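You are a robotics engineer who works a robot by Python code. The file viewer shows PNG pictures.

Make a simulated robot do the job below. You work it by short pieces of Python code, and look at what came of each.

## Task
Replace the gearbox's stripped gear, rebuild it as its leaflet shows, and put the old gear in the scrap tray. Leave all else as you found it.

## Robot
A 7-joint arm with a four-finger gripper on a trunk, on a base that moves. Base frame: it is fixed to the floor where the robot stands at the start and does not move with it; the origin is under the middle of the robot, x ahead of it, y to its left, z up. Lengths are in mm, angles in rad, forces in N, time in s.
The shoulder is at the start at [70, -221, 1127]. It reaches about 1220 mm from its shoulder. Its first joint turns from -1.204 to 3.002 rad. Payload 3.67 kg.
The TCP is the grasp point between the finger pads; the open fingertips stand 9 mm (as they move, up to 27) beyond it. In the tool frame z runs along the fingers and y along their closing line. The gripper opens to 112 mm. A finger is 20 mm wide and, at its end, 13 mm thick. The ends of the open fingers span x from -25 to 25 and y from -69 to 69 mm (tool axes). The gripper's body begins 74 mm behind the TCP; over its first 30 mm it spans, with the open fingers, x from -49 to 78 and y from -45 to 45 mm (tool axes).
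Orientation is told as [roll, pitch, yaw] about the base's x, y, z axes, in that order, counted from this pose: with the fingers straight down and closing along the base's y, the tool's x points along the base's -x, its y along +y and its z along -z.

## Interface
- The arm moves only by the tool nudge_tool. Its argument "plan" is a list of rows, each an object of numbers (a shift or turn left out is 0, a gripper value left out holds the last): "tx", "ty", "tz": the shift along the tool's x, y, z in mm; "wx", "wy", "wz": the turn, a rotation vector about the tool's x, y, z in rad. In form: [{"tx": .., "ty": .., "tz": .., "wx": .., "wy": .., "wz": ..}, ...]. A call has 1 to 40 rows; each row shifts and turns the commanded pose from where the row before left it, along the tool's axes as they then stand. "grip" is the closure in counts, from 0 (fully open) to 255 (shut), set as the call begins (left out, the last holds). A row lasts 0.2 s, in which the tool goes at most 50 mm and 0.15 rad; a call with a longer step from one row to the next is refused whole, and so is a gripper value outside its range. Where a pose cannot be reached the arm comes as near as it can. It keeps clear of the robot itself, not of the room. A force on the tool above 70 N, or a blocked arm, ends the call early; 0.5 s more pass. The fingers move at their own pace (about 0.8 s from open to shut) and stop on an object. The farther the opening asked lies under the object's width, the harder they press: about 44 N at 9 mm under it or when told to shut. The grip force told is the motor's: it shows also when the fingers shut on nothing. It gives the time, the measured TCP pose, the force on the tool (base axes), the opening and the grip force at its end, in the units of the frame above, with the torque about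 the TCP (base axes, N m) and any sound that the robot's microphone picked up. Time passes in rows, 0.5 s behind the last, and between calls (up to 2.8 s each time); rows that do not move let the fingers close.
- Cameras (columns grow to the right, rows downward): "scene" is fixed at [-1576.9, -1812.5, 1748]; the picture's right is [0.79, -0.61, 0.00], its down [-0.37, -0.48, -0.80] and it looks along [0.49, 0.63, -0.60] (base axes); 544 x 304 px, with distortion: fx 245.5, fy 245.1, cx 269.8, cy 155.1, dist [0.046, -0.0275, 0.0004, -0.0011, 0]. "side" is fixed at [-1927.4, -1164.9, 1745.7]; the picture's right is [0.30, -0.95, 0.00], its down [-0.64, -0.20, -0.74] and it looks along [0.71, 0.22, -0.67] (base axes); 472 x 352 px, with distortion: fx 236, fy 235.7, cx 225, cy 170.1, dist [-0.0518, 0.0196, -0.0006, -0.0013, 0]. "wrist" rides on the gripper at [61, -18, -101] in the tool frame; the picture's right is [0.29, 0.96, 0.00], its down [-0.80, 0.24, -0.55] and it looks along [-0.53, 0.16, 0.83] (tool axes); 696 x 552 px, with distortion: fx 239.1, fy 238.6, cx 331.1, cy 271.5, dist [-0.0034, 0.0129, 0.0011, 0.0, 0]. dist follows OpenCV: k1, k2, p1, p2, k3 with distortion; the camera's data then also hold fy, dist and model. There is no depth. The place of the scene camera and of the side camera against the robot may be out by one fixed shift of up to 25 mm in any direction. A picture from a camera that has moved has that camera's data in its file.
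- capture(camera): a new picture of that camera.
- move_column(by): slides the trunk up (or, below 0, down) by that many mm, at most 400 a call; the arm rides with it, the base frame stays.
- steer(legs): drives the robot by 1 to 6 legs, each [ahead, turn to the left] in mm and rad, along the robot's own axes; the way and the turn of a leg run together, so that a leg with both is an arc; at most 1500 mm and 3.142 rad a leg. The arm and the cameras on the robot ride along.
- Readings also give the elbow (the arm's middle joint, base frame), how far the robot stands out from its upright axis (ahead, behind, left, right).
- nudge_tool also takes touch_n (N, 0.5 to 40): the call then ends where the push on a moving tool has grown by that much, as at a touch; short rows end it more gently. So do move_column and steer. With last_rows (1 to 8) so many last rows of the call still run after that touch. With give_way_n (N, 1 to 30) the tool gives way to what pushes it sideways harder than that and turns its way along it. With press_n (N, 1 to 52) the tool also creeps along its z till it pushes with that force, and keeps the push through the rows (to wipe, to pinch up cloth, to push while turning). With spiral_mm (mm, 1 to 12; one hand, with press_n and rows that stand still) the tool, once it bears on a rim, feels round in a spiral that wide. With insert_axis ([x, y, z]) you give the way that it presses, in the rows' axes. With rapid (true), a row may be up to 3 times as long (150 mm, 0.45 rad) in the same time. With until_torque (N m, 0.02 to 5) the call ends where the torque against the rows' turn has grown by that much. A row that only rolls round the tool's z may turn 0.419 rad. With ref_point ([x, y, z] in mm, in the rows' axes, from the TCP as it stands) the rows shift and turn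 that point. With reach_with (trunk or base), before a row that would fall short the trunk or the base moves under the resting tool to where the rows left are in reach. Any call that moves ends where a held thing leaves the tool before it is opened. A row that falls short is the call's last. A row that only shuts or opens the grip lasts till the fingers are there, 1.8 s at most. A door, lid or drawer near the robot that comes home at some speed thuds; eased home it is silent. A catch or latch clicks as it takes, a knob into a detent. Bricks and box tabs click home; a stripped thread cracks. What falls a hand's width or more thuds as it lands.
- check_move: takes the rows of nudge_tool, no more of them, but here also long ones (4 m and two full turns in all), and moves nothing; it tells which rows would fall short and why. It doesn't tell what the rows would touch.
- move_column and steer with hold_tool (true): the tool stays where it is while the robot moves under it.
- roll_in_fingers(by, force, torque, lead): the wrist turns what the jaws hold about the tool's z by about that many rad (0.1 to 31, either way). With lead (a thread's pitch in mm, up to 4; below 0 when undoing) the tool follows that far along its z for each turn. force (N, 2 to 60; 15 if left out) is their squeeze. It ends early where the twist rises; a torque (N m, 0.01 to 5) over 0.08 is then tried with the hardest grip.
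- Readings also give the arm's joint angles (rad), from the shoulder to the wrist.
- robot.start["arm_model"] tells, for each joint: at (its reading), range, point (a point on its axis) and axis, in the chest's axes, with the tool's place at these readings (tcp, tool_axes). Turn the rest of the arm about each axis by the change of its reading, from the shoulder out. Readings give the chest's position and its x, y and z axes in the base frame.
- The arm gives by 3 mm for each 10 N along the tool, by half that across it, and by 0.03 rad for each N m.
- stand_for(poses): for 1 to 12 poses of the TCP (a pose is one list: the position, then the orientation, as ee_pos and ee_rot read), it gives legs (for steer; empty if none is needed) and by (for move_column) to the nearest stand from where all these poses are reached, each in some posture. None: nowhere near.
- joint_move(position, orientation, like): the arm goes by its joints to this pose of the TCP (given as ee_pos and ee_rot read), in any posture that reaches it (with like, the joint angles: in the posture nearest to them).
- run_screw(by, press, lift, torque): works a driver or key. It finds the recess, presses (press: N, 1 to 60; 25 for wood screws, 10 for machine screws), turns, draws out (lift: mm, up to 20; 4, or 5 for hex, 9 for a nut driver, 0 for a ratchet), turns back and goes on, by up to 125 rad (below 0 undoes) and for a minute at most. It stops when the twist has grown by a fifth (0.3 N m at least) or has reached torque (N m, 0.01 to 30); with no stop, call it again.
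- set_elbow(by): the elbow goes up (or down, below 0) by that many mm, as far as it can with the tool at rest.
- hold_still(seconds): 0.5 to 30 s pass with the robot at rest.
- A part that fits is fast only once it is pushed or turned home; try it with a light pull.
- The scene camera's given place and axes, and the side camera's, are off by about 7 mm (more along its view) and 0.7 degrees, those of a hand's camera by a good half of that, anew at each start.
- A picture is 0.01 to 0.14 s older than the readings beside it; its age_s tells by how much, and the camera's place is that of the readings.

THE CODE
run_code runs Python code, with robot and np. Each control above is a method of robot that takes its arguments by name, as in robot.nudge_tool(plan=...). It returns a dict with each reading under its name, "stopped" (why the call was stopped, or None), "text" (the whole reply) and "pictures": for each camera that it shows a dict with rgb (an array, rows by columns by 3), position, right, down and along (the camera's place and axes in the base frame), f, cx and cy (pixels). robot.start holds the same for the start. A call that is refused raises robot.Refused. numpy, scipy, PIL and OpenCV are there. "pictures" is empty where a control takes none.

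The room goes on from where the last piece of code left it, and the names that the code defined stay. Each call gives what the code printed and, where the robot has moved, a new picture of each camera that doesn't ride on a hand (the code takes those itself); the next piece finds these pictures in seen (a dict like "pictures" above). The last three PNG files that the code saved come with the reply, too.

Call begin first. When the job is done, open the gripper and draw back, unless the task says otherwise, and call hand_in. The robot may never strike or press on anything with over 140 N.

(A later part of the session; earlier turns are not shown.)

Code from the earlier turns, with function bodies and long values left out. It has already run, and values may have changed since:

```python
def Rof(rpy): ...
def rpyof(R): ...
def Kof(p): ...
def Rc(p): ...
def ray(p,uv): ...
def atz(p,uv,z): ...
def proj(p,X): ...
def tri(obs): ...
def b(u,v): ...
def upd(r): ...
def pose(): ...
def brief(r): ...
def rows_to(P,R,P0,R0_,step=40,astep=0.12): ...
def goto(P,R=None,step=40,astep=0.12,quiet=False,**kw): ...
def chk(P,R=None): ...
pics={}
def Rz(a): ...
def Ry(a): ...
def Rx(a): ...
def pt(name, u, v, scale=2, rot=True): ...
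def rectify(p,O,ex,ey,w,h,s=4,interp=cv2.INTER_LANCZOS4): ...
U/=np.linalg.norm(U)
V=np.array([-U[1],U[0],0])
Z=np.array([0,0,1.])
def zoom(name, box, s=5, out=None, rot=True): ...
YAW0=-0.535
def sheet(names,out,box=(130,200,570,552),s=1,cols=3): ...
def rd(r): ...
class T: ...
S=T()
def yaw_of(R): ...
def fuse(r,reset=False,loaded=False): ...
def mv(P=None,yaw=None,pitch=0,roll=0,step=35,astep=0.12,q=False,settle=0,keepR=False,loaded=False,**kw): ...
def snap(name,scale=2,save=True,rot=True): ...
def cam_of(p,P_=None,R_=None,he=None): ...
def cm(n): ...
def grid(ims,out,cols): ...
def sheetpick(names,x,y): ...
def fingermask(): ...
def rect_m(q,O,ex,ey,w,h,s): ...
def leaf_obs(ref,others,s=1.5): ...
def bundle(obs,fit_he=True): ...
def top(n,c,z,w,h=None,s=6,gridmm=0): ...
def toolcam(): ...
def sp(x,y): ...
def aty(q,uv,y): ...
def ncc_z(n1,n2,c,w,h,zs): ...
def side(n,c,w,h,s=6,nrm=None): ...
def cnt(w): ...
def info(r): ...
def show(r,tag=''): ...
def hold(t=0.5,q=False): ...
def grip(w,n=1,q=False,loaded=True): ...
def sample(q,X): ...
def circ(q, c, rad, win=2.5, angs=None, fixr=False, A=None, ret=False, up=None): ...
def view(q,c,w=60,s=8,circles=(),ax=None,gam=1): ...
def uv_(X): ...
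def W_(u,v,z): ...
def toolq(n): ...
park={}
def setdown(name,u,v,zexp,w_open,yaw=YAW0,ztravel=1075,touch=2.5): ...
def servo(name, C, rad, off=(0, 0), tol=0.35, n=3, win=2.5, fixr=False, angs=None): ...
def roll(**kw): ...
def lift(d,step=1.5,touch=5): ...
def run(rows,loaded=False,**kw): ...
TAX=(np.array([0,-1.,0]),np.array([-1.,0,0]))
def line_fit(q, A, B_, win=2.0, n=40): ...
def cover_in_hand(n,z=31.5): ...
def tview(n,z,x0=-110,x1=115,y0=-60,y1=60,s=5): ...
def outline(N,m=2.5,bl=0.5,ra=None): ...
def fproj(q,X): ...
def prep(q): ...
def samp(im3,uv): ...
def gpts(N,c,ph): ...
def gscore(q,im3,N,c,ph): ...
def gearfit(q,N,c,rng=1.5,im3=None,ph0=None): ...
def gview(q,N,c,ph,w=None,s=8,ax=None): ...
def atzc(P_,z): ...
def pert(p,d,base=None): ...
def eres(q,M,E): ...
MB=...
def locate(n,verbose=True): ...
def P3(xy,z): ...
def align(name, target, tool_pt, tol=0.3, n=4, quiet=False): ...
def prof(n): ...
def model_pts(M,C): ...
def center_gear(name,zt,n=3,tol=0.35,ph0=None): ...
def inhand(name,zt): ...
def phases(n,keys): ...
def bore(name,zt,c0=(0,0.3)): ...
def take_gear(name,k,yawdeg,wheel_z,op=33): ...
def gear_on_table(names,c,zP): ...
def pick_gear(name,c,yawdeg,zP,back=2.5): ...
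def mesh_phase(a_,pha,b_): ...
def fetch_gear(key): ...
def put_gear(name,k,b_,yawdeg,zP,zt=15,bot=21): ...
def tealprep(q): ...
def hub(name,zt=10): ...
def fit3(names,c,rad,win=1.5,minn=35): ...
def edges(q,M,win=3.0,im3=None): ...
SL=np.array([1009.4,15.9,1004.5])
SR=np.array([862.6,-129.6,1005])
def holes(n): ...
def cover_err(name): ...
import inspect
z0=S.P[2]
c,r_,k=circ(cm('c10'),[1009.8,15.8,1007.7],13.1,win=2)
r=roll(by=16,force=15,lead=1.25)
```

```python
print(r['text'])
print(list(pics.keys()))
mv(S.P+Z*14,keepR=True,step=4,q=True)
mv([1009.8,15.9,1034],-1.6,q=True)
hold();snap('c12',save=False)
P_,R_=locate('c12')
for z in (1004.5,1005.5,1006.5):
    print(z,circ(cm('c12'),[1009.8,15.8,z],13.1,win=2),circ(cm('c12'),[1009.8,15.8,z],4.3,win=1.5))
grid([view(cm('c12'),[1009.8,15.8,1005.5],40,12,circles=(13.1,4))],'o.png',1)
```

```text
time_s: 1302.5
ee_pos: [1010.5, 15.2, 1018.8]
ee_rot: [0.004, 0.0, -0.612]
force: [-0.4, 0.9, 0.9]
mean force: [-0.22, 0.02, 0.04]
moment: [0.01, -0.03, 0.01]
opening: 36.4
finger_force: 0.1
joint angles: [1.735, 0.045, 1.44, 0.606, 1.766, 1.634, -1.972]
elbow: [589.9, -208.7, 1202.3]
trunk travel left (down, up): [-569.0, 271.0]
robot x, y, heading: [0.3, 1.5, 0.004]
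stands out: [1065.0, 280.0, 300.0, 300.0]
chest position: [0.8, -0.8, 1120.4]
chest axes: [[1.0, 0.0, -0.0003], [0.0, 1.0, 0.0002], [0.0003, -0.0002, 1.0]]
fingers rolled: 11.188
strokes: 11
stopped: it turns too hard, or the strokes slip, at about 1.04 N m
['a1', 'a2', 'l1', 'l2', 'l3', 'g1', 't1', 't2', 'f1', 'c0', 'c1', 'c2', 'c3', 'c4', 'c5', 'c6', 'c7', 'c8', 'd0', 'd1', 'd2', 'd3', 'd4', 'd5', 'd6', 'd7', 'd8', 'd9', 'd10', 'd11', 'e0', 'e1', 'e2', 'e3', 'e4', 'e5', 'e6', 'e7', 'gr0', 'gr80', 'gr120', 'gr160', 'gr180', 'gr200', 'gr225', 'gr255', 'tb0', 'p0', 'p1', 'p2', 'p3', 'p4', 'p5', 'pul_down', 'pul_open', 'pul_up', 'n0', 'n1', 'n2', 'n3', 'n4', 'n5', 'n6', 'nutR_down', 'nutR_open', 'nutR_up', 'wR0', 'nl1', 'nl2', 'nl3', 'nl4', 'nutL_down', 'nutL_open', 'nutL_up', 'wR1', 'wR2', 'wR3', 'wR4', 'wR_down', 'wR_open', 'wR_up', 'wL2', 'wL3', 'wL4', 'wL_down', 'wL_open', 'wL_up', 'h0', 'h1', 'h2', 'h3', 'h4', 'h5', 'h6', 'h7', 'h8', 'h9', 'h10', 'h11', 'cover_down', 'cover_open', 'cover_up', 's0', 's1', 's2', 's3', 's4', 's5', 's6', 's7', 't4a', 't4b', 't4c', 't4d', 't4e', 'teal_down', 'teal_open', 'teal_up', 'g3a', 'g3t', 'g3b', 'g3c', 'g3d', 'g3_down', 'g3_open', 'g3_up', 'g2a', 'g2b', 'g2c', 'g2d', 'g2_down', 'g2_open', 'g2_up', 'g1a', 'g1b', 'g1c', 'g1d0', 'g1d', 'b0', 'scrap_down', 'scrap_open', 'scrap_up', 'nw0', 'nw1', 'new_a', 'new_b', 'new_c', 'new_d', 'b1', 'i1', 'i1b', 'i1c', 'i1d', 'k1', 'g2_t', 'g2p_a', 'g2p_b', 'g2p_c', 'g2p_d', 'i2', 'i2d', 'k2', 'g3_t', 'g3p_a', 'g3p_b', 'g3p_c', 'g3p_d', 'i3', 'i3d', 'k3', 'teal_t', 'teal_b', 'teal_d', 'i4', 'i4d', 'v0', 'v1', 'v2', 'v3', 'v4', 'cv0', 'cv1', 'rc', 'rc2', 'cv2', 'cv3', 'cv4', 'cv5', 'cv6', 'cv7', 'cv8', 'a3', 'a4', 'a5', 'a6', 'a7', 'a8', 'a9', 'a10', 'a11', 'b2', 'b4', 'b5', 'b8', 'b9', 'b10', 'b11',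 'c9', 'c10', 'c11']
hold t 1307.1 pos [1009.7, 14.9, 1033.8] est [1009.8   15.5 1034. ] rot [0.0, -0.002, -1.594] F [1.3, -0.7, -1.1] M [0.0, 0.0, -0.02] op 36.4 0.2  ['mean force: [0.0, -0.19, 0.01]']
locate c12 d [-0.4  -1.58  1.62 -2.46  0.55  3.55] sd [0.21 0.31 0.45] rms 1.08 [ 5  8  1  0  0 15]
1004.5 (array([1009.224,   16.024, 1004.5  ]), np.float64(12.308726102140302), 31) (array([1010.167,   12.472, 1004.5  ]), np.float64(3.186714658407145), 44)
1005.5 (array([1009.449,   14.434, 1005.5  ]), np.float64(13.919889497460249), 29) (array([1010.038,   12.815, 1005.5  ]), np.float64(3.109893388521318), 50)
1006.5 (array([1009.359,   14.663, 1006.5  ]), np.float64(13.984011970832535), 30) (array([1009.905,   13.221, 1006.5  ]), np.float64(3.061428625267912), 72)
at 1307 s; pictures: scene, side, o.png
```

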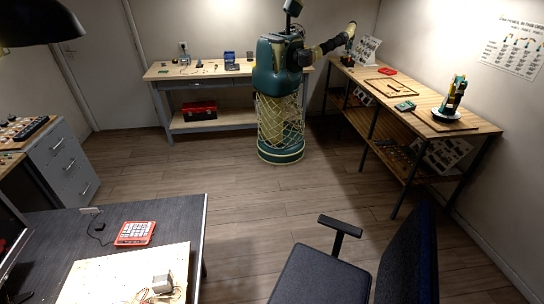

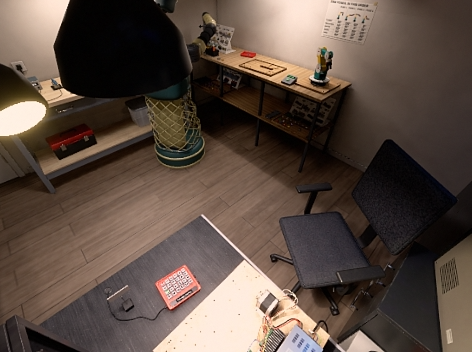

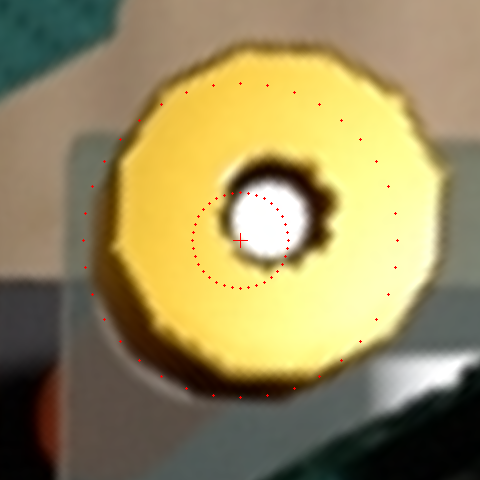

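```python
for n in ('nl1','nl2','nl3','nl4','c11','c12'):
    print(n,pics[n]['est'][0],rpyof(pics[n]['est'][1]).round(3),pics[n]['tcp'][0])
hold();snap('c13')
grid([view(cm(n),[1009.8,15.8,1005.5],50,9,circles=(13.1,4)) for n in ('nl1','nl2','c11','c12','c13')],'o.png',3)
```

```text
nl1 [1008.76    16.42  1020.532] [-0.    -0.    -1.599] [1009.6   17.  1020.8]
nl2 [1011.1   15.2 1025.5] [ 0.009 -0.004 -0.027] [1011.1   15.2 1025.5]
nl3 [1010.2   16.4 1032. ] [-0.002 -0.003  0.013] [1010.2   16.4 1032. ]
nl4 [1009.967   16.233 1064.2  ] [-0.001 -0.003  0.013] [1010.6   16.1 1065.1]
c11 [1010.5   15.2 1018.8] [ 0.004  0.    -0.612] [1010.5   15.2 1018.8]
c12 [1009.767   15.533 1033.967] [ 0.     0.001 -1.598] [1009.7   14.9 1033.8]
hold t 1307.6 pos [1009.7, 14.9, 1033.8] est [1009.8   15.5 1034. ] rot [0.0, -0.002, -1.594] F [-0.7, -0.1, 0.0] M [-0.01, -0.03, 0.01] op 36.4 0.0  ['mean force: [-0.14, -0.12, -0.28]']
at 1308 s; pictures: scene, side, c13.png, o.png
```

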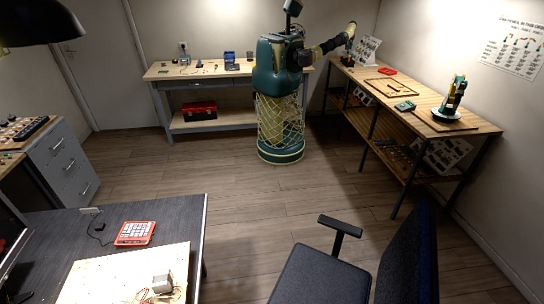

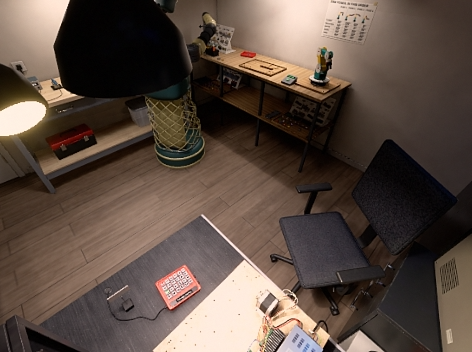

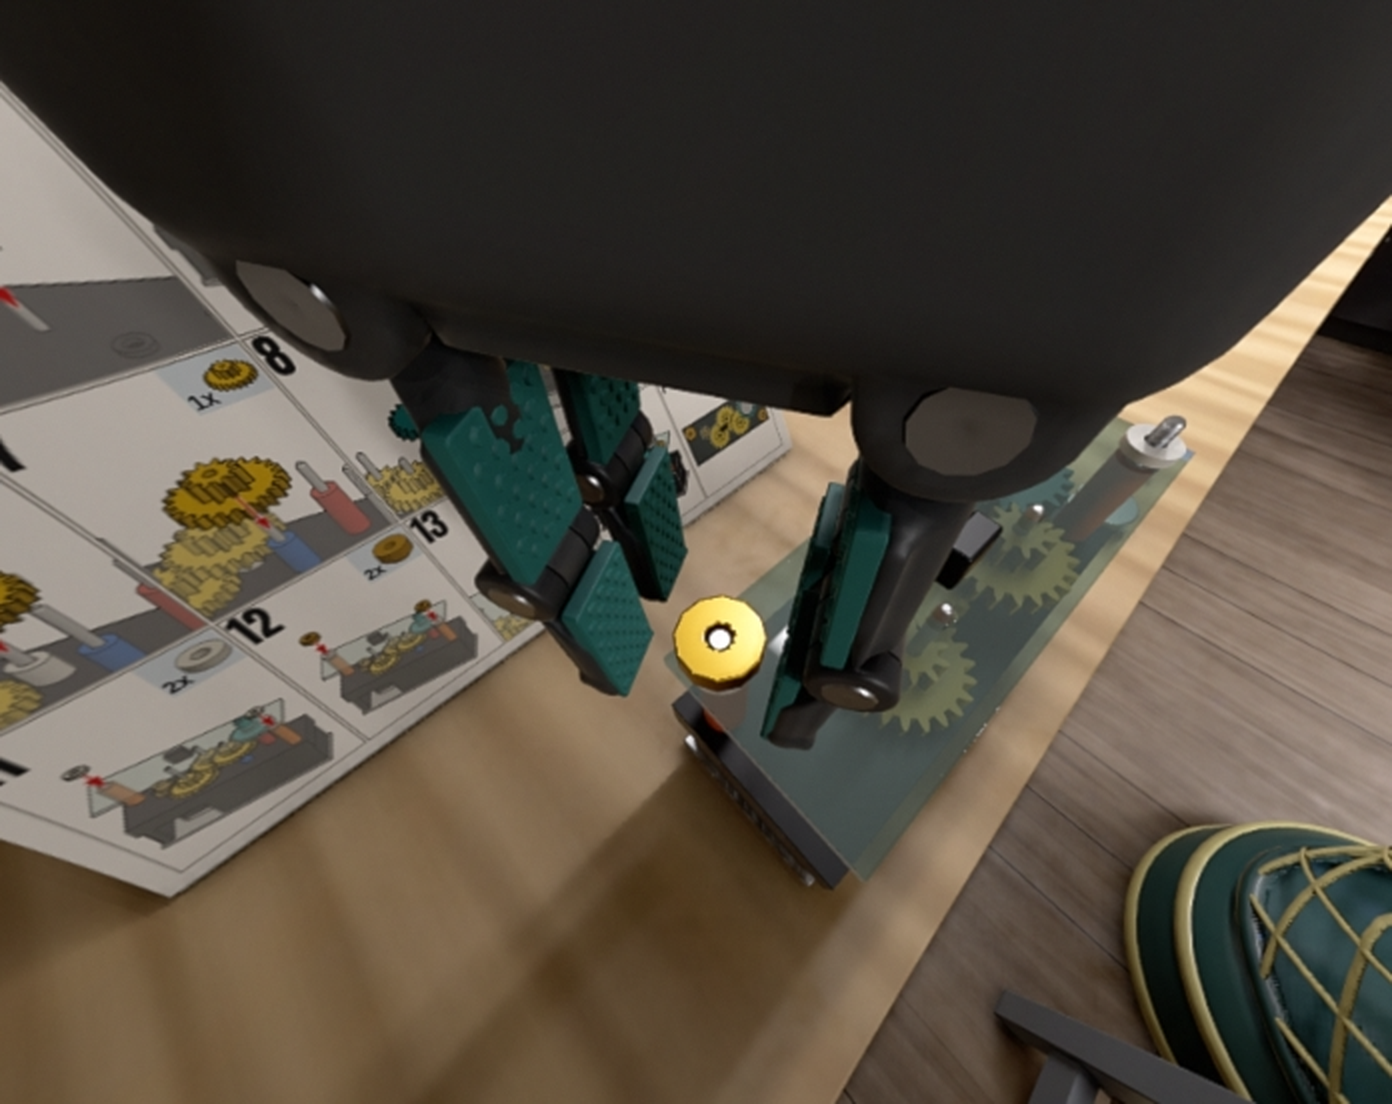

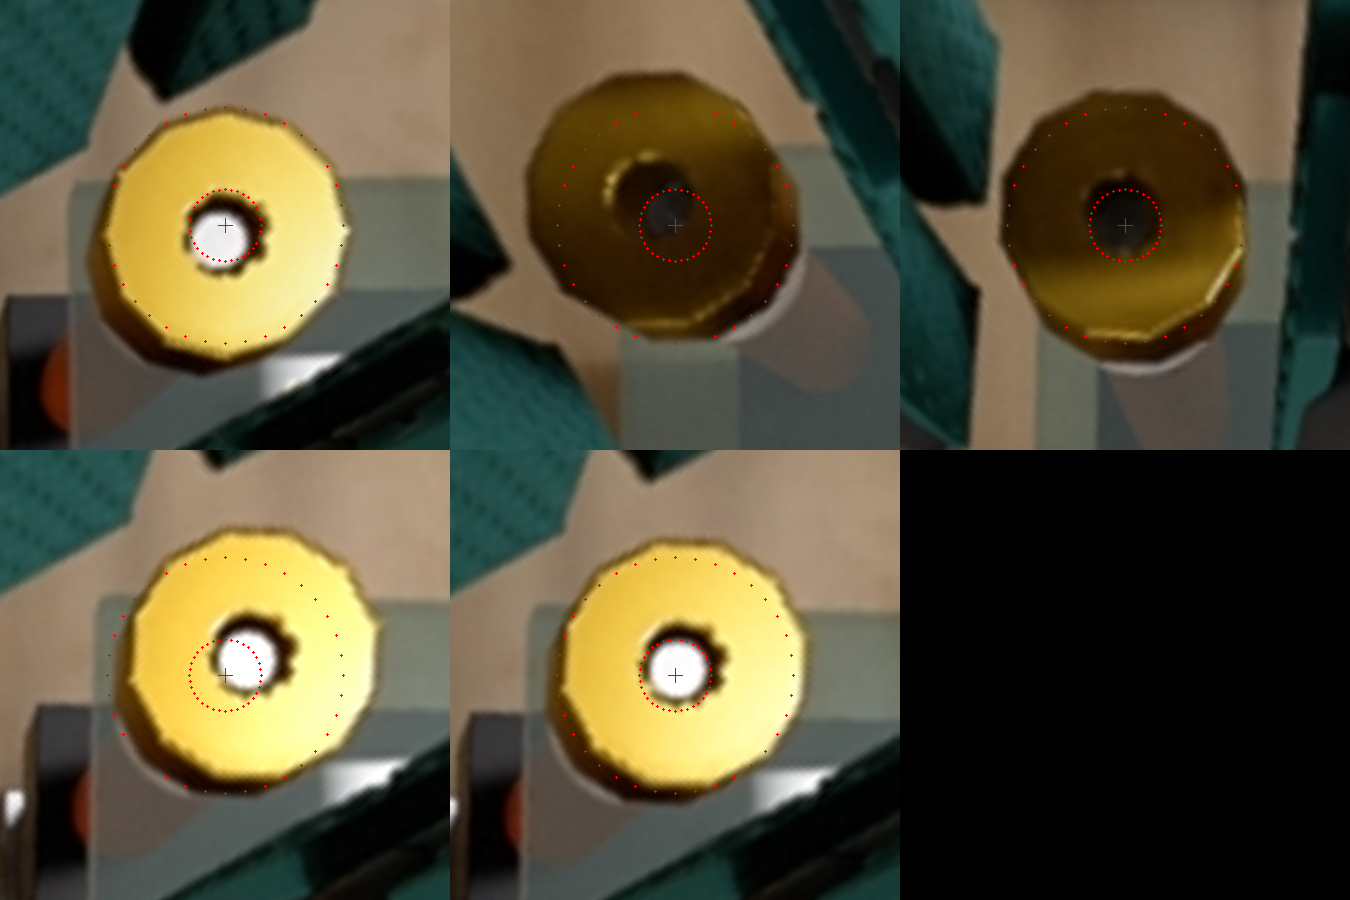

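```python
mv([S.P[0],S.P[1],1075],keepR=True,q=True,step=20)
p=park['nutR']['P']
mv([p[0],p[1],1075],YAW0,q=True,step=30)
mv([p[0],p[1],920],YAW0,q=True,step=30)
hold(1,q=True)
c=servo('d1',[p[0],p[1],875.5],13.1,win=3,n=1)
ims=[view(cm('d1'),c,40,12,circles=(13.1,4))]
if np.linalg.norm(c[:2]-p[:2])<4:
    mv([c[0],c[1],904],YAW0,q=True,step=8)
    c=servo('d2',c,13.1,win=2.5,n=2)
    ims.append(view(cm('d2'),c,40,12,circles=(13.1,4)))
grid(ims,'o.png',2)
```

```text
servo [ 759.81 -270.39  875.5 ] 13.11 53 err [ 0.88 -1.02]
servo [ 758.57 -270.27  875.5 ] 13.18 56 err [-1.25  0.15]
servo [ 758.37 -270.29  875.5 ] 13.12 57 err [-0.46 -0.02]
at 1319 s; pictures: scene, side, o.png
```

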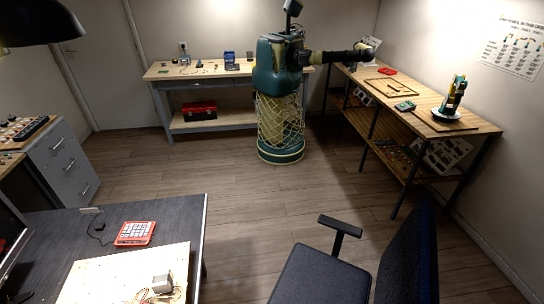

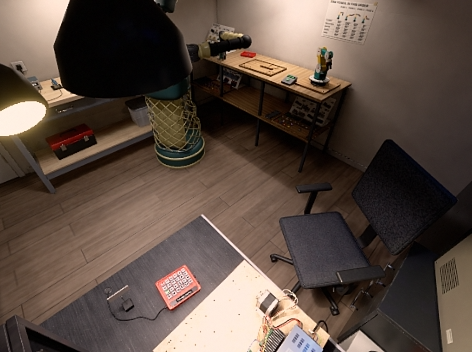

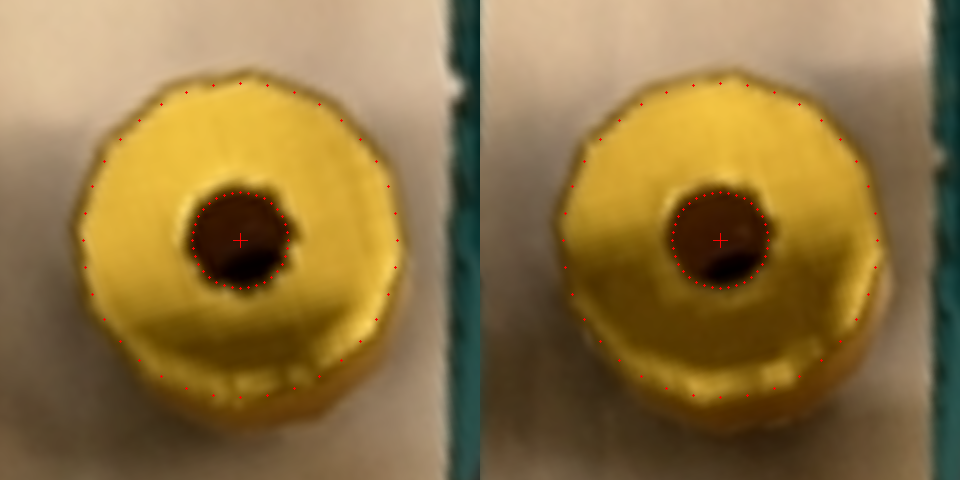

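```python
YN=-0.59
mv([758.5,-270.3,900],YN,q=True,step=4)
r=mv([758.5,-270.3,890.5],keepR=True,step=1.5,touch_n=3)
grip(30,2);r=grip(18,3)
assert 22<r['opening']<27
mv(S.P+Z*10,keepR=True,step=3,q=True)
mv(S.P+Z*30,keepR=True,step=15,q=True)
hold()
snap('d4',save=False)
q=toolq('d4')
for z in (13,14,15):
    print(z,circ(q,[0,0,z],13.1,win=1.5),circ(q,[0,0,z],4.3,win=1.5))
ims=[view(q,[0,0,14],40,12,circles=(13.1,4),ax=TAX)]
mv([S.P[0],S.P[1],1075],keepR=True,q=True,step=30)
off=S.R[:,0]*(-22)+S.R[:,1]*(-3.5);off[2]=0
mv(P3(SR[:2],1075)+off,YN,q=True,step=30)
mv(P3(SR[:2],1039)+off,YN,q=True,step=10)
hold(1.5);snap('d5',save=False)
c,r_,k=circ(cm('d5'),SR,3.1,win=1.8);print(c,r_,k)
P_,R_=locate('d5');print(P_-S.P)
ims.append(view(cm('d5'),SR,30,16,circles=(3.1,4,)))
grid(ims,'o.png',2)
```

```text
t 1321.0 pos [757.4, -269.8, 890.6] est [ 758.4 -270.2  890.5] rot [0.002, -0.002, -0.59] F [0.5, 1.5, -0.5] M [0.0, -0.01, 0.01] op 36.4 0.2  
grip t 1321.8 pos [758.1, -271.0, 890.4] est [ 758.4 -270.2  890.5] rot [0.002, -0.001, -0.59] F [-0.1, 0.1, -0.9] M [-0.02, 0.0, 0.05] op 30.2 0.0  ['mean force: [-0.03, 0.02, -0.01]']
grip t 1322.8 pos [757.7, -271.5, 890.3] est [ 758.4 -270.2  890.5] rot [0.002, -0.001, -0.59] F [-0.4, 0.2, 0.0] M [-0.01, -0.03, 0.0] op 23.9 20.7  ['mean force: [0.12, -0.05, 0.04]']
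hold t 1325.7 pos [759.1, -269.2, 931.4] est [ 758.6 -270.2  930.6] rot [0.002, -0.001, -0.59] F [-0.1, -0.1, -0.2] M [0.03, 0.04, 0.03] op 23.9 20.8  ['mean force: [0.23, -0.16, -0.36]']
13 (array([ 0.459, -0.182, 13.   ]), np.float64(13.508783947679042), 36) (array([ 0.587,  0.174, 13.   ]), np.float64(4.375771723887335), 53)
14 (array([-0.02 ,  0.005, 14.   ]), np.float64(13.583841344935497), 37) (array([ 0.107,  0.339, 14.   ]), np.float64(4.4161155051529715), 53)
15 (array([-0.363,  0.049, 15.   ]), np.float64(13.843293516418672), 36) (array([-0.365,  0.508, 15.   ]), np.float64(4.453242225401387), 53)
hold t 1331.5 pos [879.0, -145.9, 1037.8] est [ 879.  -144.8 1038.8] rot [0.002, -0.001, -0.59] F [-0.2, 0.8, -0.5] M [0.0, 0.01, 0.02] op 23.9 20.4  ['mean force: [-0.15, 0.08, -0.27]']
[ 862.161 -128.894 1005.   ] 2.6999467885660775 34
locate d5 d [ 0.91 -0.33  0.96 -2.38 -3.47  4.24] sd [0.48 0.35 0.46] rms 1.18 [17  0  2 15  0 25]
[ 0.907 -0.327  0.956]
at 1332 s; pictures: scene, side, o.png
```

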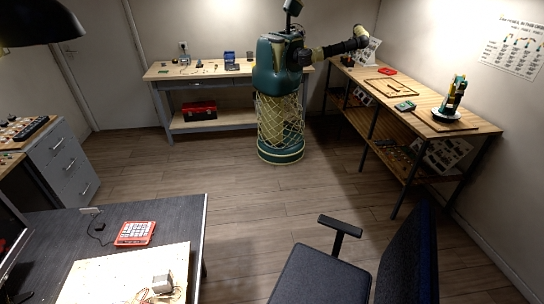

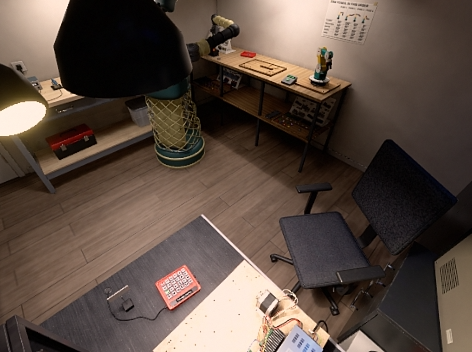

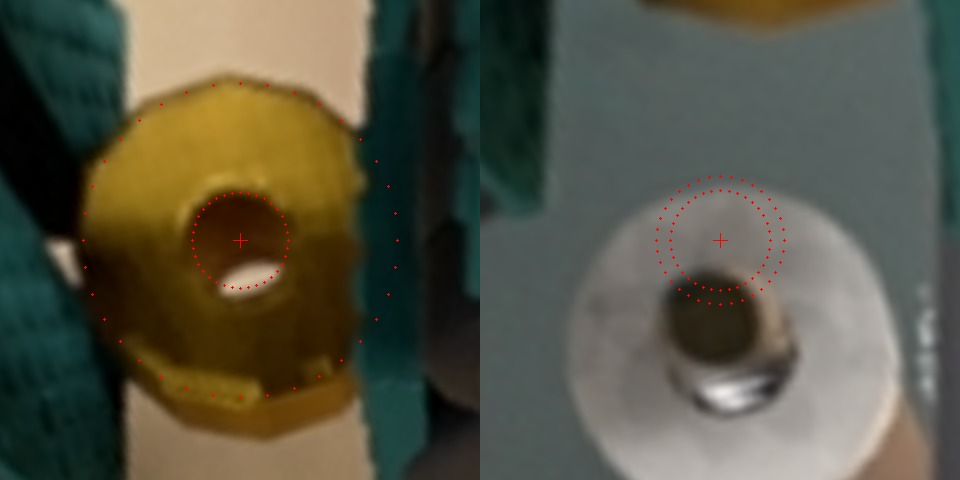

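```python
c0=SR-V*5-U*0.5
c,r_,k=circ(cm('d5'),c0,3.1,win=1.8);print('stud R',c,r_,k)
SR2=c.copy()
for n in ('v0','v1','v2','v3','v4','cv7','cv8','b5','c5'):
    print(n,pics[n]['est'][0].round(1),rpyof(pics[n]['est'][1]).round(3))
P5=pics['a7']['est'][0]
mv([S.P[0],S.P[1],1075],keepR=True,q=True,step=15)
mv(P3(W_(0,75,0)[:2],1075),YAW0,q=True,step=20)
hold(2);snap('d6')
```

```text
stud R [ 858.658 -126.664 1005.   ] 3.0113501878630213 66
v0 [ 921.7 -113.2 1039.8] [ 0.    -0.    -0.516]
v1 [ 959.2  -89.2 1039.9] [ 0.     0.    -0.516]
v2 [ 976.2  -41.1 1040. ] [ 0.    -0.    -0.518]
v3 [ 943.8  -56.4 1040. ] [ 0.    -0.    -2.088]
v4 [ 928.2  -82.3 1049.8] [-0.     0.    -2.087]
cv7 [ 939.9  -44.5 1018. ] [-0.    -0.    -2.091]
cv8 [ 940.4  -44.3 1045.1] [ 0.    -0.    -0.535]
b5 [1023.9    3.2 1036.9] [-0.001 -0.    -0.535]
c5 [1027.8    3.6 1037.9] [ 0.    0.   -0.43]
hold t 1336.4 pos [994.3, -99.4, 1073.5] est [ 994.5  -98.4 1074.8] rot [-0.003, 0.0, -0.538] F [-0.2, 0.8, 0.4] M [0.01, -0.01, -0.01] op 23.9 20.5  ['mean force: [0.15, -0.07, -0.17]']
at 1336 s; pictures: scene, side, d6.png
```

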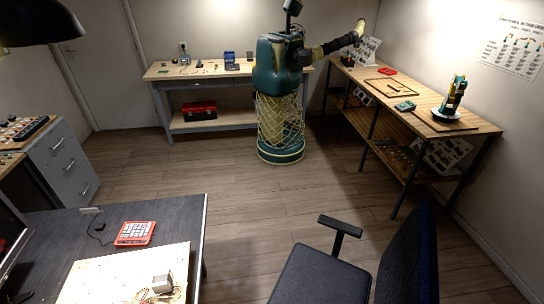

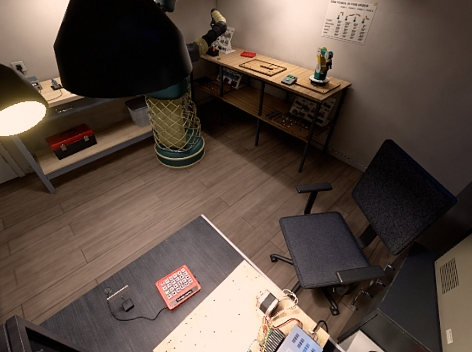

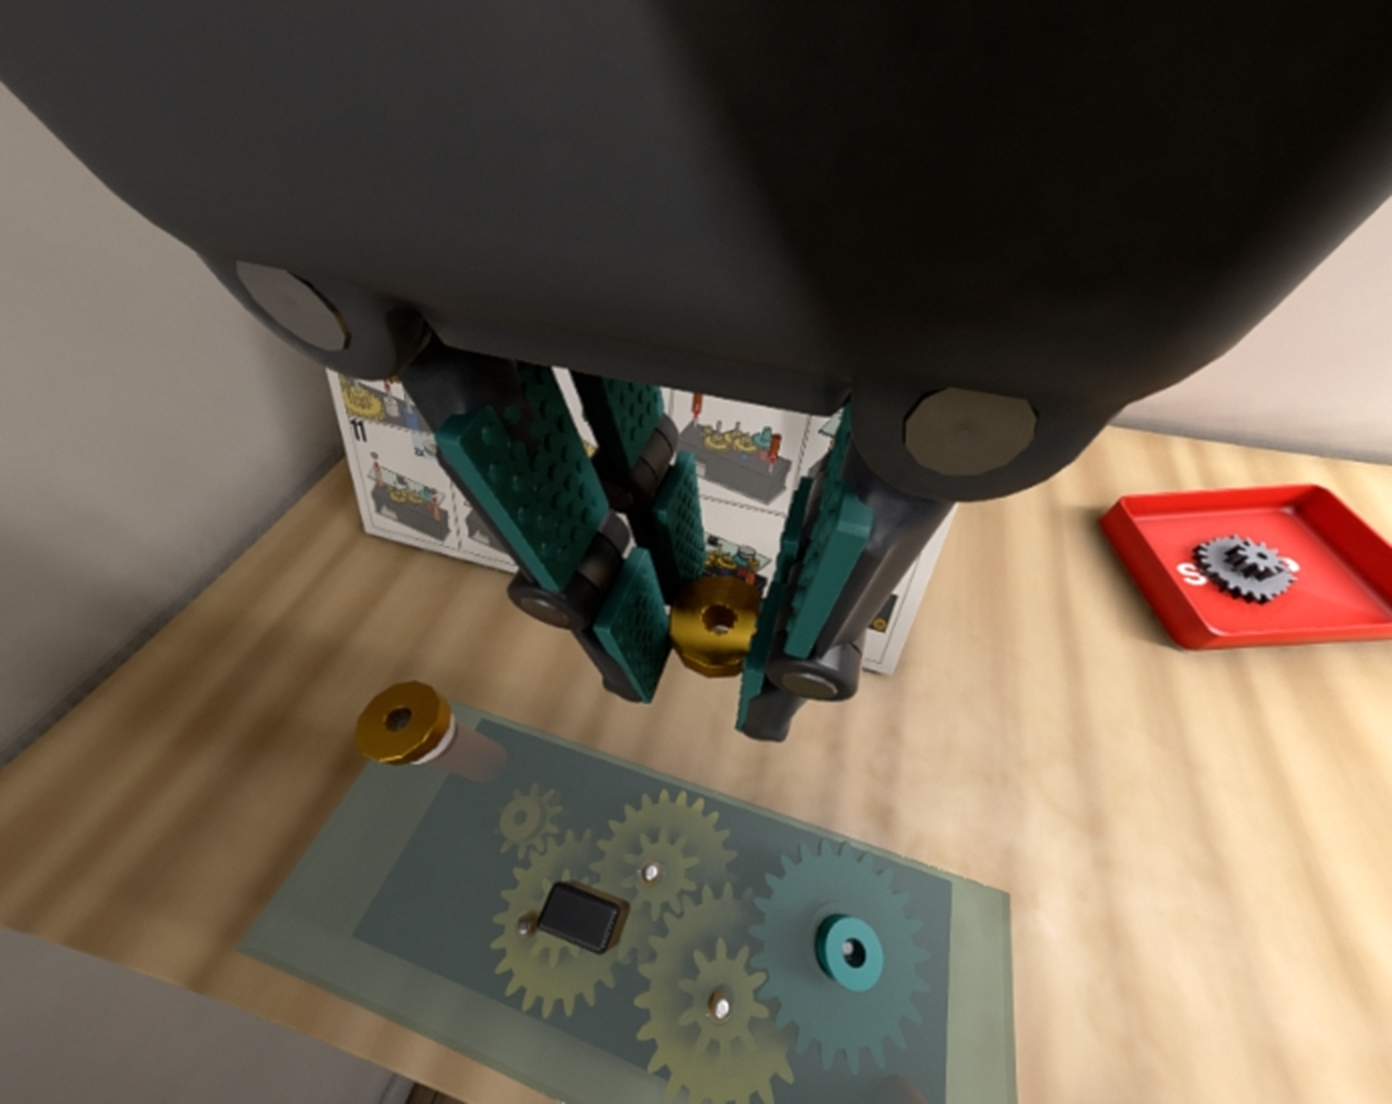

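```python
q=cm('d6')
cL=circ(q,[1009.8,15.8,1005.5],13.5,win=2.5);print('nutL',cL)
h0=np.array([912.0,-116,1002.5])
ch=circ(q,h0,8,win=2.5);print('hub',ch, circ(q,ch[0],3.1,win=1.5))
a0=np.arctan2(*(SR-SL)[1::-1]);a1=np.arctan2(*(SR2-np.array([1009.8,15.8,0]))[1::-1]);print('turn deg',np.degrees(a1-a0))
print(type(MB),np.shape(MB) if not isinstance(MB,dict) else MB.keys());print(MB)
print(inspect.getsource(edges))
grid([view(q,cL[0],40,12,circles=(13.1,4)),view(q,ch[0],40,12,circles=(8,3.1))],'o.png',2)
```

```text
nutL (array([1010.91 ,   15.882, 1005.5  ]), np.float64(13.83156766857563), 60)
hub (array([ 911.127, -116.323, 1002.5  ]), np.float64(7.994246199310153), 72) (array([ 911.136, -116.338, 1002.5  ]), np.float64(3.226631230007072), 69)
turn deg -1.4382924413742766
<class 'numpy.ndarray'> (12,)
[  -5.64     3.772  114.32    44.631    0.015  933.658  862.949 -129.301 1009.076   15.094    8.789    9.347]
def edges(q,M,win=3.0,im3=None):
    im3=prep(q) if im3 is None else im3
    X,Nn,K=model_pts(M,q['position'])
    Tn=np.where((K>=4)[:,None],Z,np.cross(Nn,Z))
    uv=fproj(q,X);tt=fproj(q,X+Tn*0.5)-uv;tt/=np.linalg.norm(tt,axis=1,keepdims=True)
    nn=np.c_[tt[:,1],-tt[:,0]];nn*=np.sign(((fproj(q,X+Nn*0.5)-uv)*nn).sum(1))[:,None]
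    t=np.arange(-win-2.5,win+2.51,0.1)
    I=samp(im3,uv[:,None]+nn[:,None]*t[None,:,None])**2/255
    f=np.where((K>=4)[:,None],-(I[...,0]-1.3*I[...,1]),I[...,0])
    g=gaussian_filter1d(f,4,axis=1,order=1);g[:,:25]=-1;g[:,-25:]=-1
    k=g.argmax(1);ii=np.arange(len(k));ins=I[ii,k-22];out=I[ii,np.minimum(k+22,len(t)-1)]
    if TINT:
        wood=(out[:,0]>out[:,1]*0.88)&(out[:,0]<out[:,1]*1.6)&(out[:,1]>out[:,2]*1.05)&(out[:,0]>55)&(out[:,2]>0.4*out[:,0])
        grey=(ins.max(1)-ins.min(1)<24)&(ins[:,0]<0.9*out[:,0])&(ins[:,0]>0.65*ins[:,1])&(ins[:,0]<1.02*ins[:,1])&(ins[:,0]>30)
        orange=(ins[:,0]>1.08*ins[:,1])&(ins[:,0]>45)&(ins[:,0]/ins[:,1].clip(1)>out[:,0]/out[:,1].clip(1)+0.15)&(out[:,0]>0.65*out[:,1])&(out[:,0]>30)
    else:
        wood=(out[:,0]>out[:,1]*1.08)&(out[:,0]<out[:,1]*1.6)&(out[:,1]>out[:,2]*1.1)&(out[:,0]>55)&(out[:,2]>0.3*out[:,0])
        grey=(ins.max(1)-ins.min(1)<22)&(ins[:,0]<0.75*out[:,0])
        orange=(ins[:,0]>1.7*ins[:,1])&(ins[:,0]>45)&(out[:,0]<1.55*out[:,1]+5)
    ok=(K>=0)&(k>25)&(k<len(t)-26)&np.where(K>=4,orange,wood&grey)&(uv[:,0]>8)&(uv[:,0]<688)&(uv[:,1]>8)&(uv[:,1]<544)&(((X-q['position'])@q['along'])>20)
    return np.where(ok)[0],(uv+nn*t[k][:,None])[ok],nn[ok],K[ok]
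at 1336 s; pictures: o.png
```

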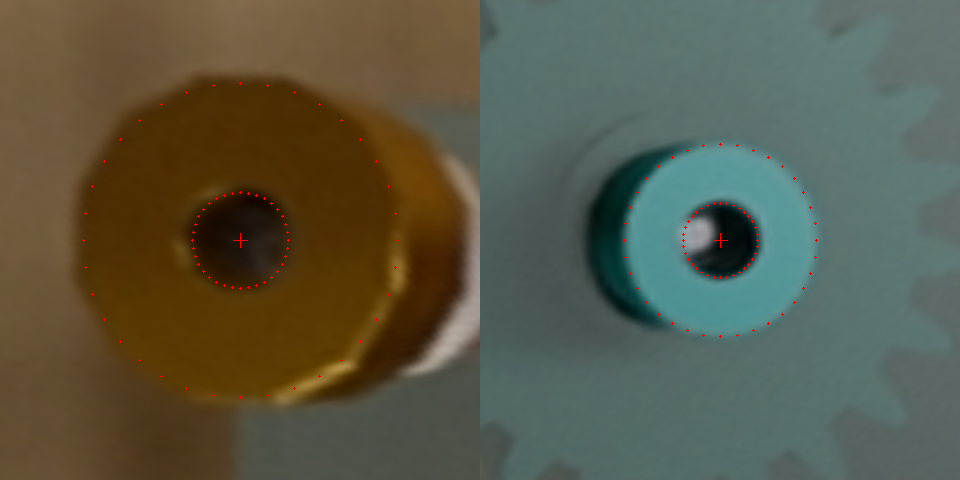

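```python
off=Rof([0,0,YN])[:,0]*(-22)+Rof([0,0,YN])[:,1]*(-3.5);off[2]=0
mv(P3(SR2[:2],1075)+off,YN,q=True,step=20)
mv(P3(SR2[:2],1039)+off,YN,q=True,step=10)
hold(1.5);snap('d7',save=False)
c,r_,k=circ(cm('d7'),SR2,3.1,win=1.8);print(c,r_,k)
ims=[view(cm('d7'),SR2,30,16,circles=(3.1,4,))]
T=(c+SR2)/2
assert np.linalg.norm(c-SR2)<2
mv([T[0],T[1],1039],YN,q=True,step=4)
hold(1,q=True)
mv([T[0],T[1],1035],YN,q=True,step=2)
hold(1);snap('d8',save=False)
r=mv([S.P[0],S.P[1],1022.5],keepR=True,step=0.6,touch_n=3)
hold();snap('d9',save=False)
ims.append(view(toolq('d9'),[0,0,14],40,12,circles=(13.1,4),ax=TAX))
grid(ims,'o.png',2)
```

```text
hold t 1341.1 pos [873.9, -142.2, 1039.3] est [ 874.9 -141.9 1039. ] rot [-0.001, 0.002, -0.59] F [0.0, -0.4, -0.3] M [-0.02, 0.02, 0.02] op 23.9 20.7  ['mean force: [-0.36, 0.23, -0.43]']
[ 857.785 -126.045 1005.   ] 3.0008347934311743 70
hold t 1345.3 pos [857.5, -126.9, 1036.6] est [ 858.1 -126.4 1035.2] rot [-0.001, 0.002, -0.59] F [0.7, -0.4, -1.6] M [0.04, 0.01, 0.04] op 23.9 20.3  ['mean force: [-0.03, -0.27, -0.26]']
 t 1349.3 pos [858.8, -125.1, 1025.1] est [ 858.1 -126.4 1025.1] rot [-0.003, 0.004, -0.59] F [-2.3, -0.7, -2.4] M [-0.03, 0.05, 0.01] op 23.9 20.3 stopped in row 17: TOUCH 
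hold t 1349.8 pos [858.8, -125.1, 1025.1] est [ 858.1 -126.4 1025.1] rot [-0.003, 0.004, -0.588] F [-2.1, -0.9, -1.7] M [-0.05, 0.02, 0.0] op 23.9 20.5  ['mean force: [-2.12, -0.39, -2.49]']
at 1350 s; pictures: scene, side, o.png
```

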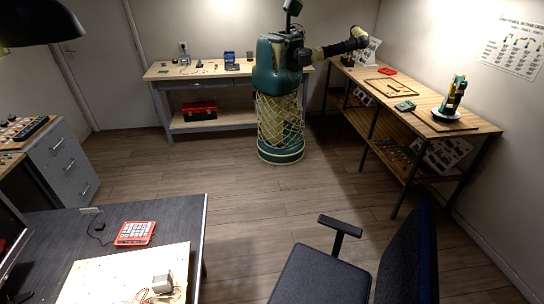

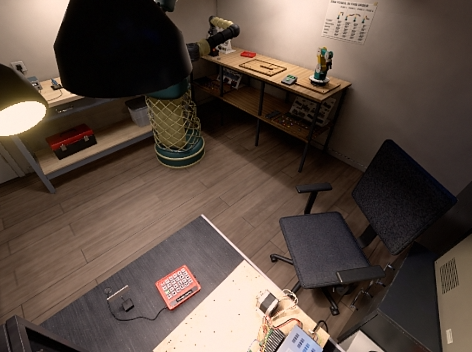

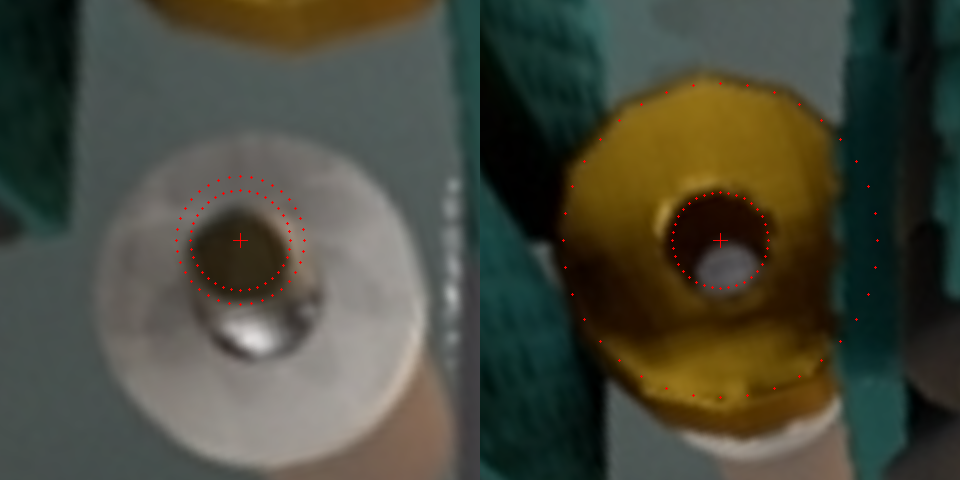

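```python
mv(S.P+[-0.25,-0.05,-0.6],keepR=True,loaded=True)
n=20;a=0.13
rows=[dict(wz=a,tz=1.25*a/(2*np.pi)) for _ in range(n)]
r=run(rows,loaded=True,until_torque=0.1);show(r)
assert not r['stopped']
hold();z0=S.P[2]
r=mv(S.P+Z*1.2,keepR=True,loaded=True,step=0.6);r=hold()
fz=r['mean force'][2] if 'mean force' in r else r['force'][2]
mv([S.P[0],S.P[1],z0],keepR=True,loaded=True,step=0.6)
assert fz<-2
grip(37,2,loaded=False)
mv([858.0,-126.3,1024.8],-0.9,q=True)
hold()
r=roll(by=15,force=15,lead=1.25,torque=0.08)
hold();snap('d10')
```

```text
t 1350.1 pos [858.8, -125.1, 1025.1] est [ 857.9 -126.4 1024.5] rot [-0.003, 0.002, -0.588] F [-1.3, 2.0, -0.5] M [-0.01, 0.03, 0.03] op 23.9 20.3  
 t 1354.6 pos [857.2, -125.3, 1024.0] est [ 857.9 -126.4 1024. ] rot [0.0, -0.004, 3.086] F [-3.3, 1.6, -2.1] M [0.02, -0.01, 0.02] op 23.9 19.8  
hold t 1355.1 pos [857.1, -125.3, 1023.9] est [ 857.9 -126.4 1024. ] rot [0.0, -0.004, 3.086] F [-3.0, 1.7, -1.0] M [0.03, 0.06, 0.03] op 23.9 20.0  ['mean force: [-2.97, 1.93, -1.54]']
 t 1355.7 pos [857.1, -125.3, 1023.9] est [ 857.9 -126.4 1025.2] rot [0.0, -0.004, 3.086] F [-1.5, 1.6, -3.7] M [-0.01, 0.02, 0.01] op 23.9 20.0  
hold t 1356.2 pos [857.1, -125.3, 1023.9] est [ 857.9 -126.4 1025.2] rot [0.001, -0.004, 3.086] F [-1.4, 1.0, -3.1] M [-0.01, -0.02, 0.03] op 23.9 19.5  ['mean force: [-1.93, 1.78, -3.28]']
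 t 1356.9 pos [857.1, -125.3, 1023.9] est [ 857.9 -126.4 1024. ] rot [0.001, -0.004, 3.088] F [-3.6, -0.2, -2.4] M [0.0, 0.01, 0.02] op 23.9 20.5  
grip t 1358.5 pos [857.4, -125.8, 1023.5] est [ 857.8 -126.3 1023.9] rot [0.001, -0.004, 3.088] F [-0.5, 0.1, 0.2] M [0.04, -0.02, 0.03] op 36.7 0.0  ['mean force: [-0.51, 0.05, 0.06]']
hold t 1363.5 pos [856.9, -126.6, 1024.3] est [ 857.8 -126.4 1024.7] rot [-0.001, 0.003, -0.899] F [0.3, 0.2, 0.6] M [0.04, 0.01, 0.01] op 36.7 0.0  ['mean force: [-0.17, 0.13, -0.48]']
roll t 1408.6 pos [857.3, -125.7, 1021.5] est [ 857.3 -125.7 1021.5] rot [0.002, -0.01, 2.949] F [0.1, 0.1, 0.2] M [0.02, 0.01, 0.02] op 36.2 0.1  ['mean force: [0.34, 0.27, -0.17]', 'fingers rolled: 14.992', 'strokes: 6']
[2.065, 0.475, 1.005, 1.433, 2.068, 1.346, 0.963]
hold t 1409.1 pos [857.3, -125.7, 1021.4] est [ 857.3 -125.7 1021.5] rot [0.002, -0.01, 2.949] F [0.9, -0.3, 0.3] M [-0.01, -0.01, 0.01] op 36.2 0.0  ['mean force: [-0.16, -0.29, -0.26]']
at 1409 s; pictures: scene, side, d10.png
```

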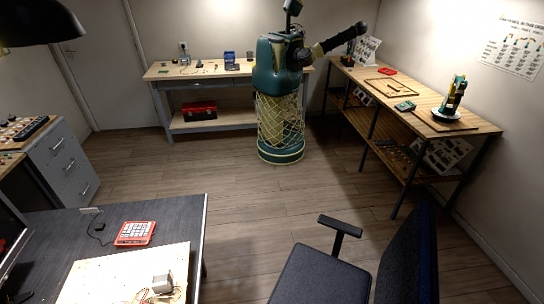

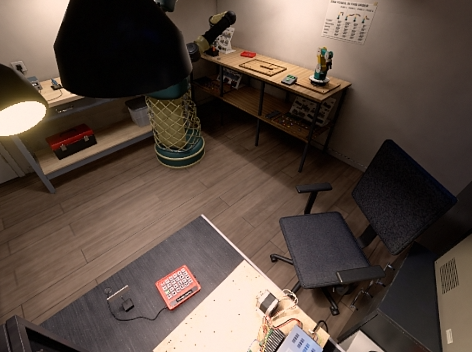

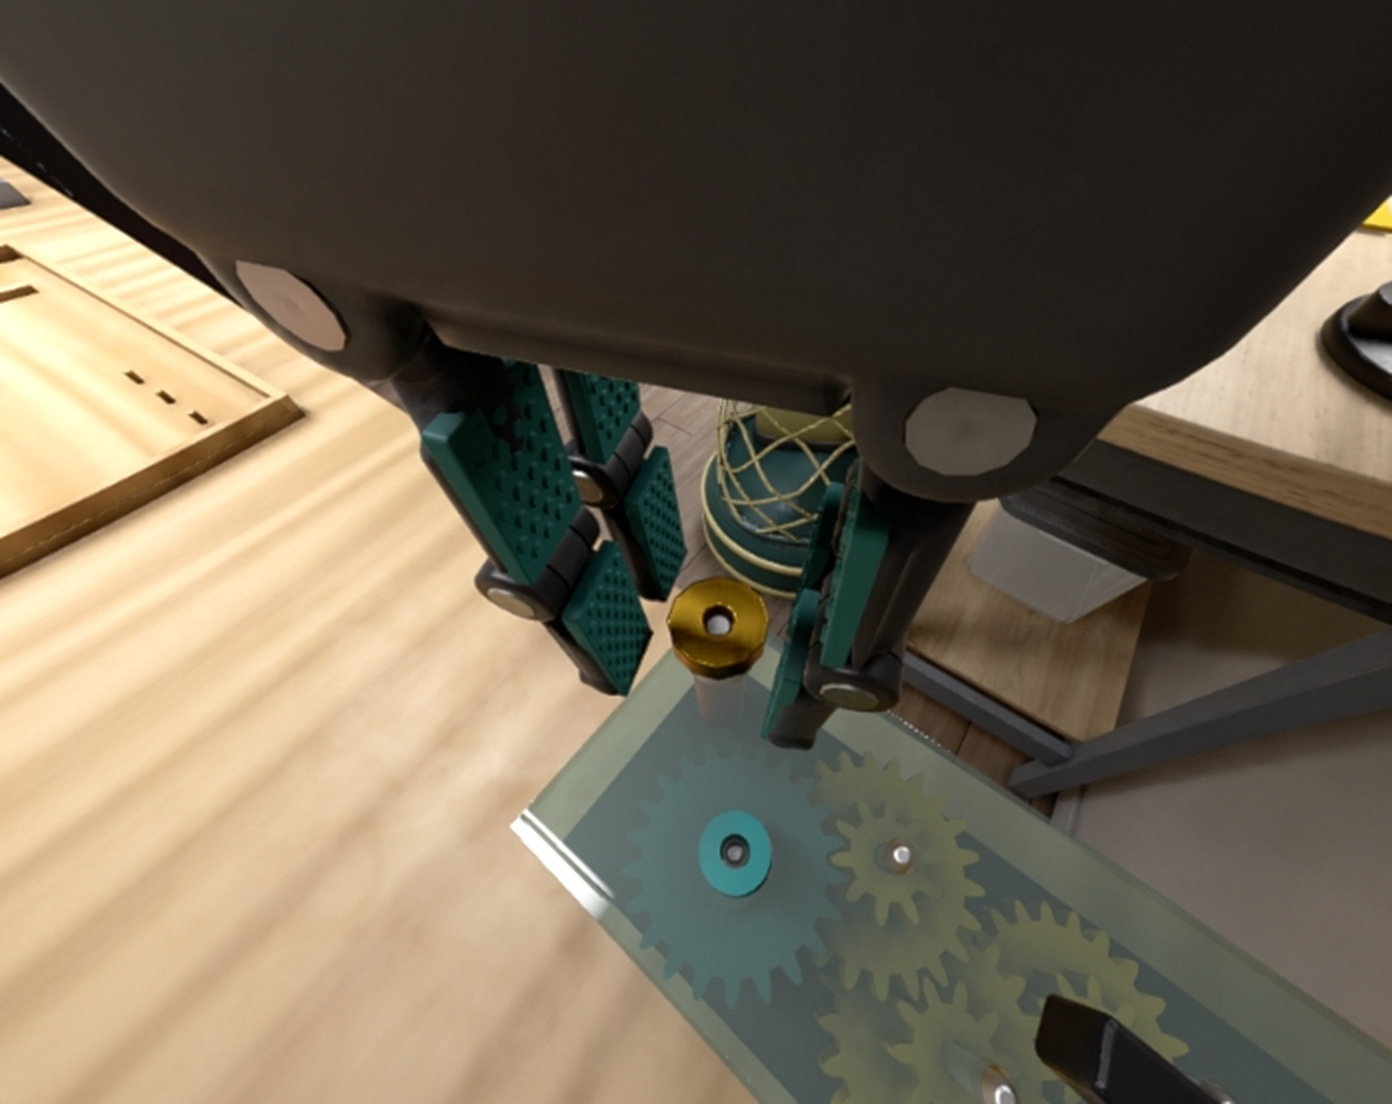

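```python
tot=17.6
def stroke(z,tq=0.12,n=20,a=0.13,y0=-0.6):
    global tot
    mv([857.8,-126.2,z],y0,q=True);hold(q=True)
    grip(30,1,q=True);r=grip(18,3)
    ya=S.yaw
    r=run([dict(wz=a,tz=1.25*a/(2*np.pi)) for _ in range(n)],loaded=True,until_torque=tq);show(r)
    tot+=ya-S.yaw;print('total',round(tot,2))
    hold()
    if not r['stopped']: grip(37,2,q=True,loaded=False)
    return r
z=1021.6
for i in range(6):
    r=stroke(z);z-=0.5
    if r['stopped']: break
snap('d11',save=False)
grid([view(toolq('d11'),[0,0,14],40,12,circles=(13.1,4),ax=TAX)],'o.png',1)
```

```text
grip t 1416.2 pos [857.6, -126.0, 1022.0] est [ 857.8 -126.1 1021.4] rot [0.0, 0.002, -0.604] F [0.3, 1.1, 0.7] M [0.03, -0.02, -0.01] op 25.0 26.8  ['mean force: [0.42, 0.62, 0.76]']
 t 1420.6 pos [857.7, -126.0, 1021.4] est [ 857.8 -126.1 1020.9] rot [-0.003, -0.003, 3.078] F [-3.4, -2.6, 0.7] M [-0.04, 0.02, 0.02] op 24.5 24.6  
total 20.2
hold t 1421.1 pos [857.7, -126.0, 1021.4] est [ 857.8 -126.1 1020.9] rot [-0.003, -0.003, 3.076] F [-2.8, -1.6, 1.0] M [0.0, 0.03, 0.03] op 24.5 25.4  ['mean force: [-3.36, -1.51, 0.82]']
grip t 1428.7 pos [857.5, -125.6, 1020.5] est [ 857.5 -125.9 1021.1] rot [0.0, 0.007, -0.601] F [-2.6, -0.8, -0.4] M [-0.04, 0.1, 0.02] op 24.7 24.8  ['mean force: [-1.93, -0.58, 0.11]']
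 t 1433.1 pos [857.3, -125.6, 1020.0] est [ 857.5 -125.9 1020.6] rot [-0.004, -0.001, 3.079] F [-2.6, 0.5, -0.3] M [0.02, 0.04, 0.01] op 24.5 25.0  
total 22.8
hold t 1433.6 pos [857.3, -125.6, 1020.0] est [ 857.5 -125.9 1020.6] rot [-0.004, -0.001, 3.079] F [-2.2, 1.2, -1.0] M [-0.02, 0.04, 0.03] op 24.5 23.7  ['mean force: [-2.27, 1.14, 0.41]']
grip t 1441.1 pos [857.3, -126.0, 1022.4] est [ 857.8 -126.1 1020.9] rot [-0.003, -0.008, -0.602] F [-0.2, 1.3, 1.5] M [0.01, -0.02, 0.01] op 24.3 20.0  ['mean force: [0.09, 0.0, 0.74]']
 t 1447.1 pos [857.6, -126.7, 1022.2] est [ 857.6 -126.7 1022.2] rot [0.001, -0.004, -2.177] F [-1.7, 0.4, 1.2] M [0.02, 0.02, -0.04] op 24.3 19.3 stopped in row 13: the torque grew by the amount asked; the commanded pose is now the measured one 
total 24.38
hold t 1447.6 pos [857.5, -126.7, 1022.2] est [ 857.6 -126.7 1022.2] rot [0.001, -0.004, -2.177] F [-1.2, 0.9, 0.8] M [0.02, -0.02, -0.03] op 24.3 20.3  ['mean force: [-0.77, 1.14, 0.49]']
at 1448 s; pictures: scene, side, o.png
```

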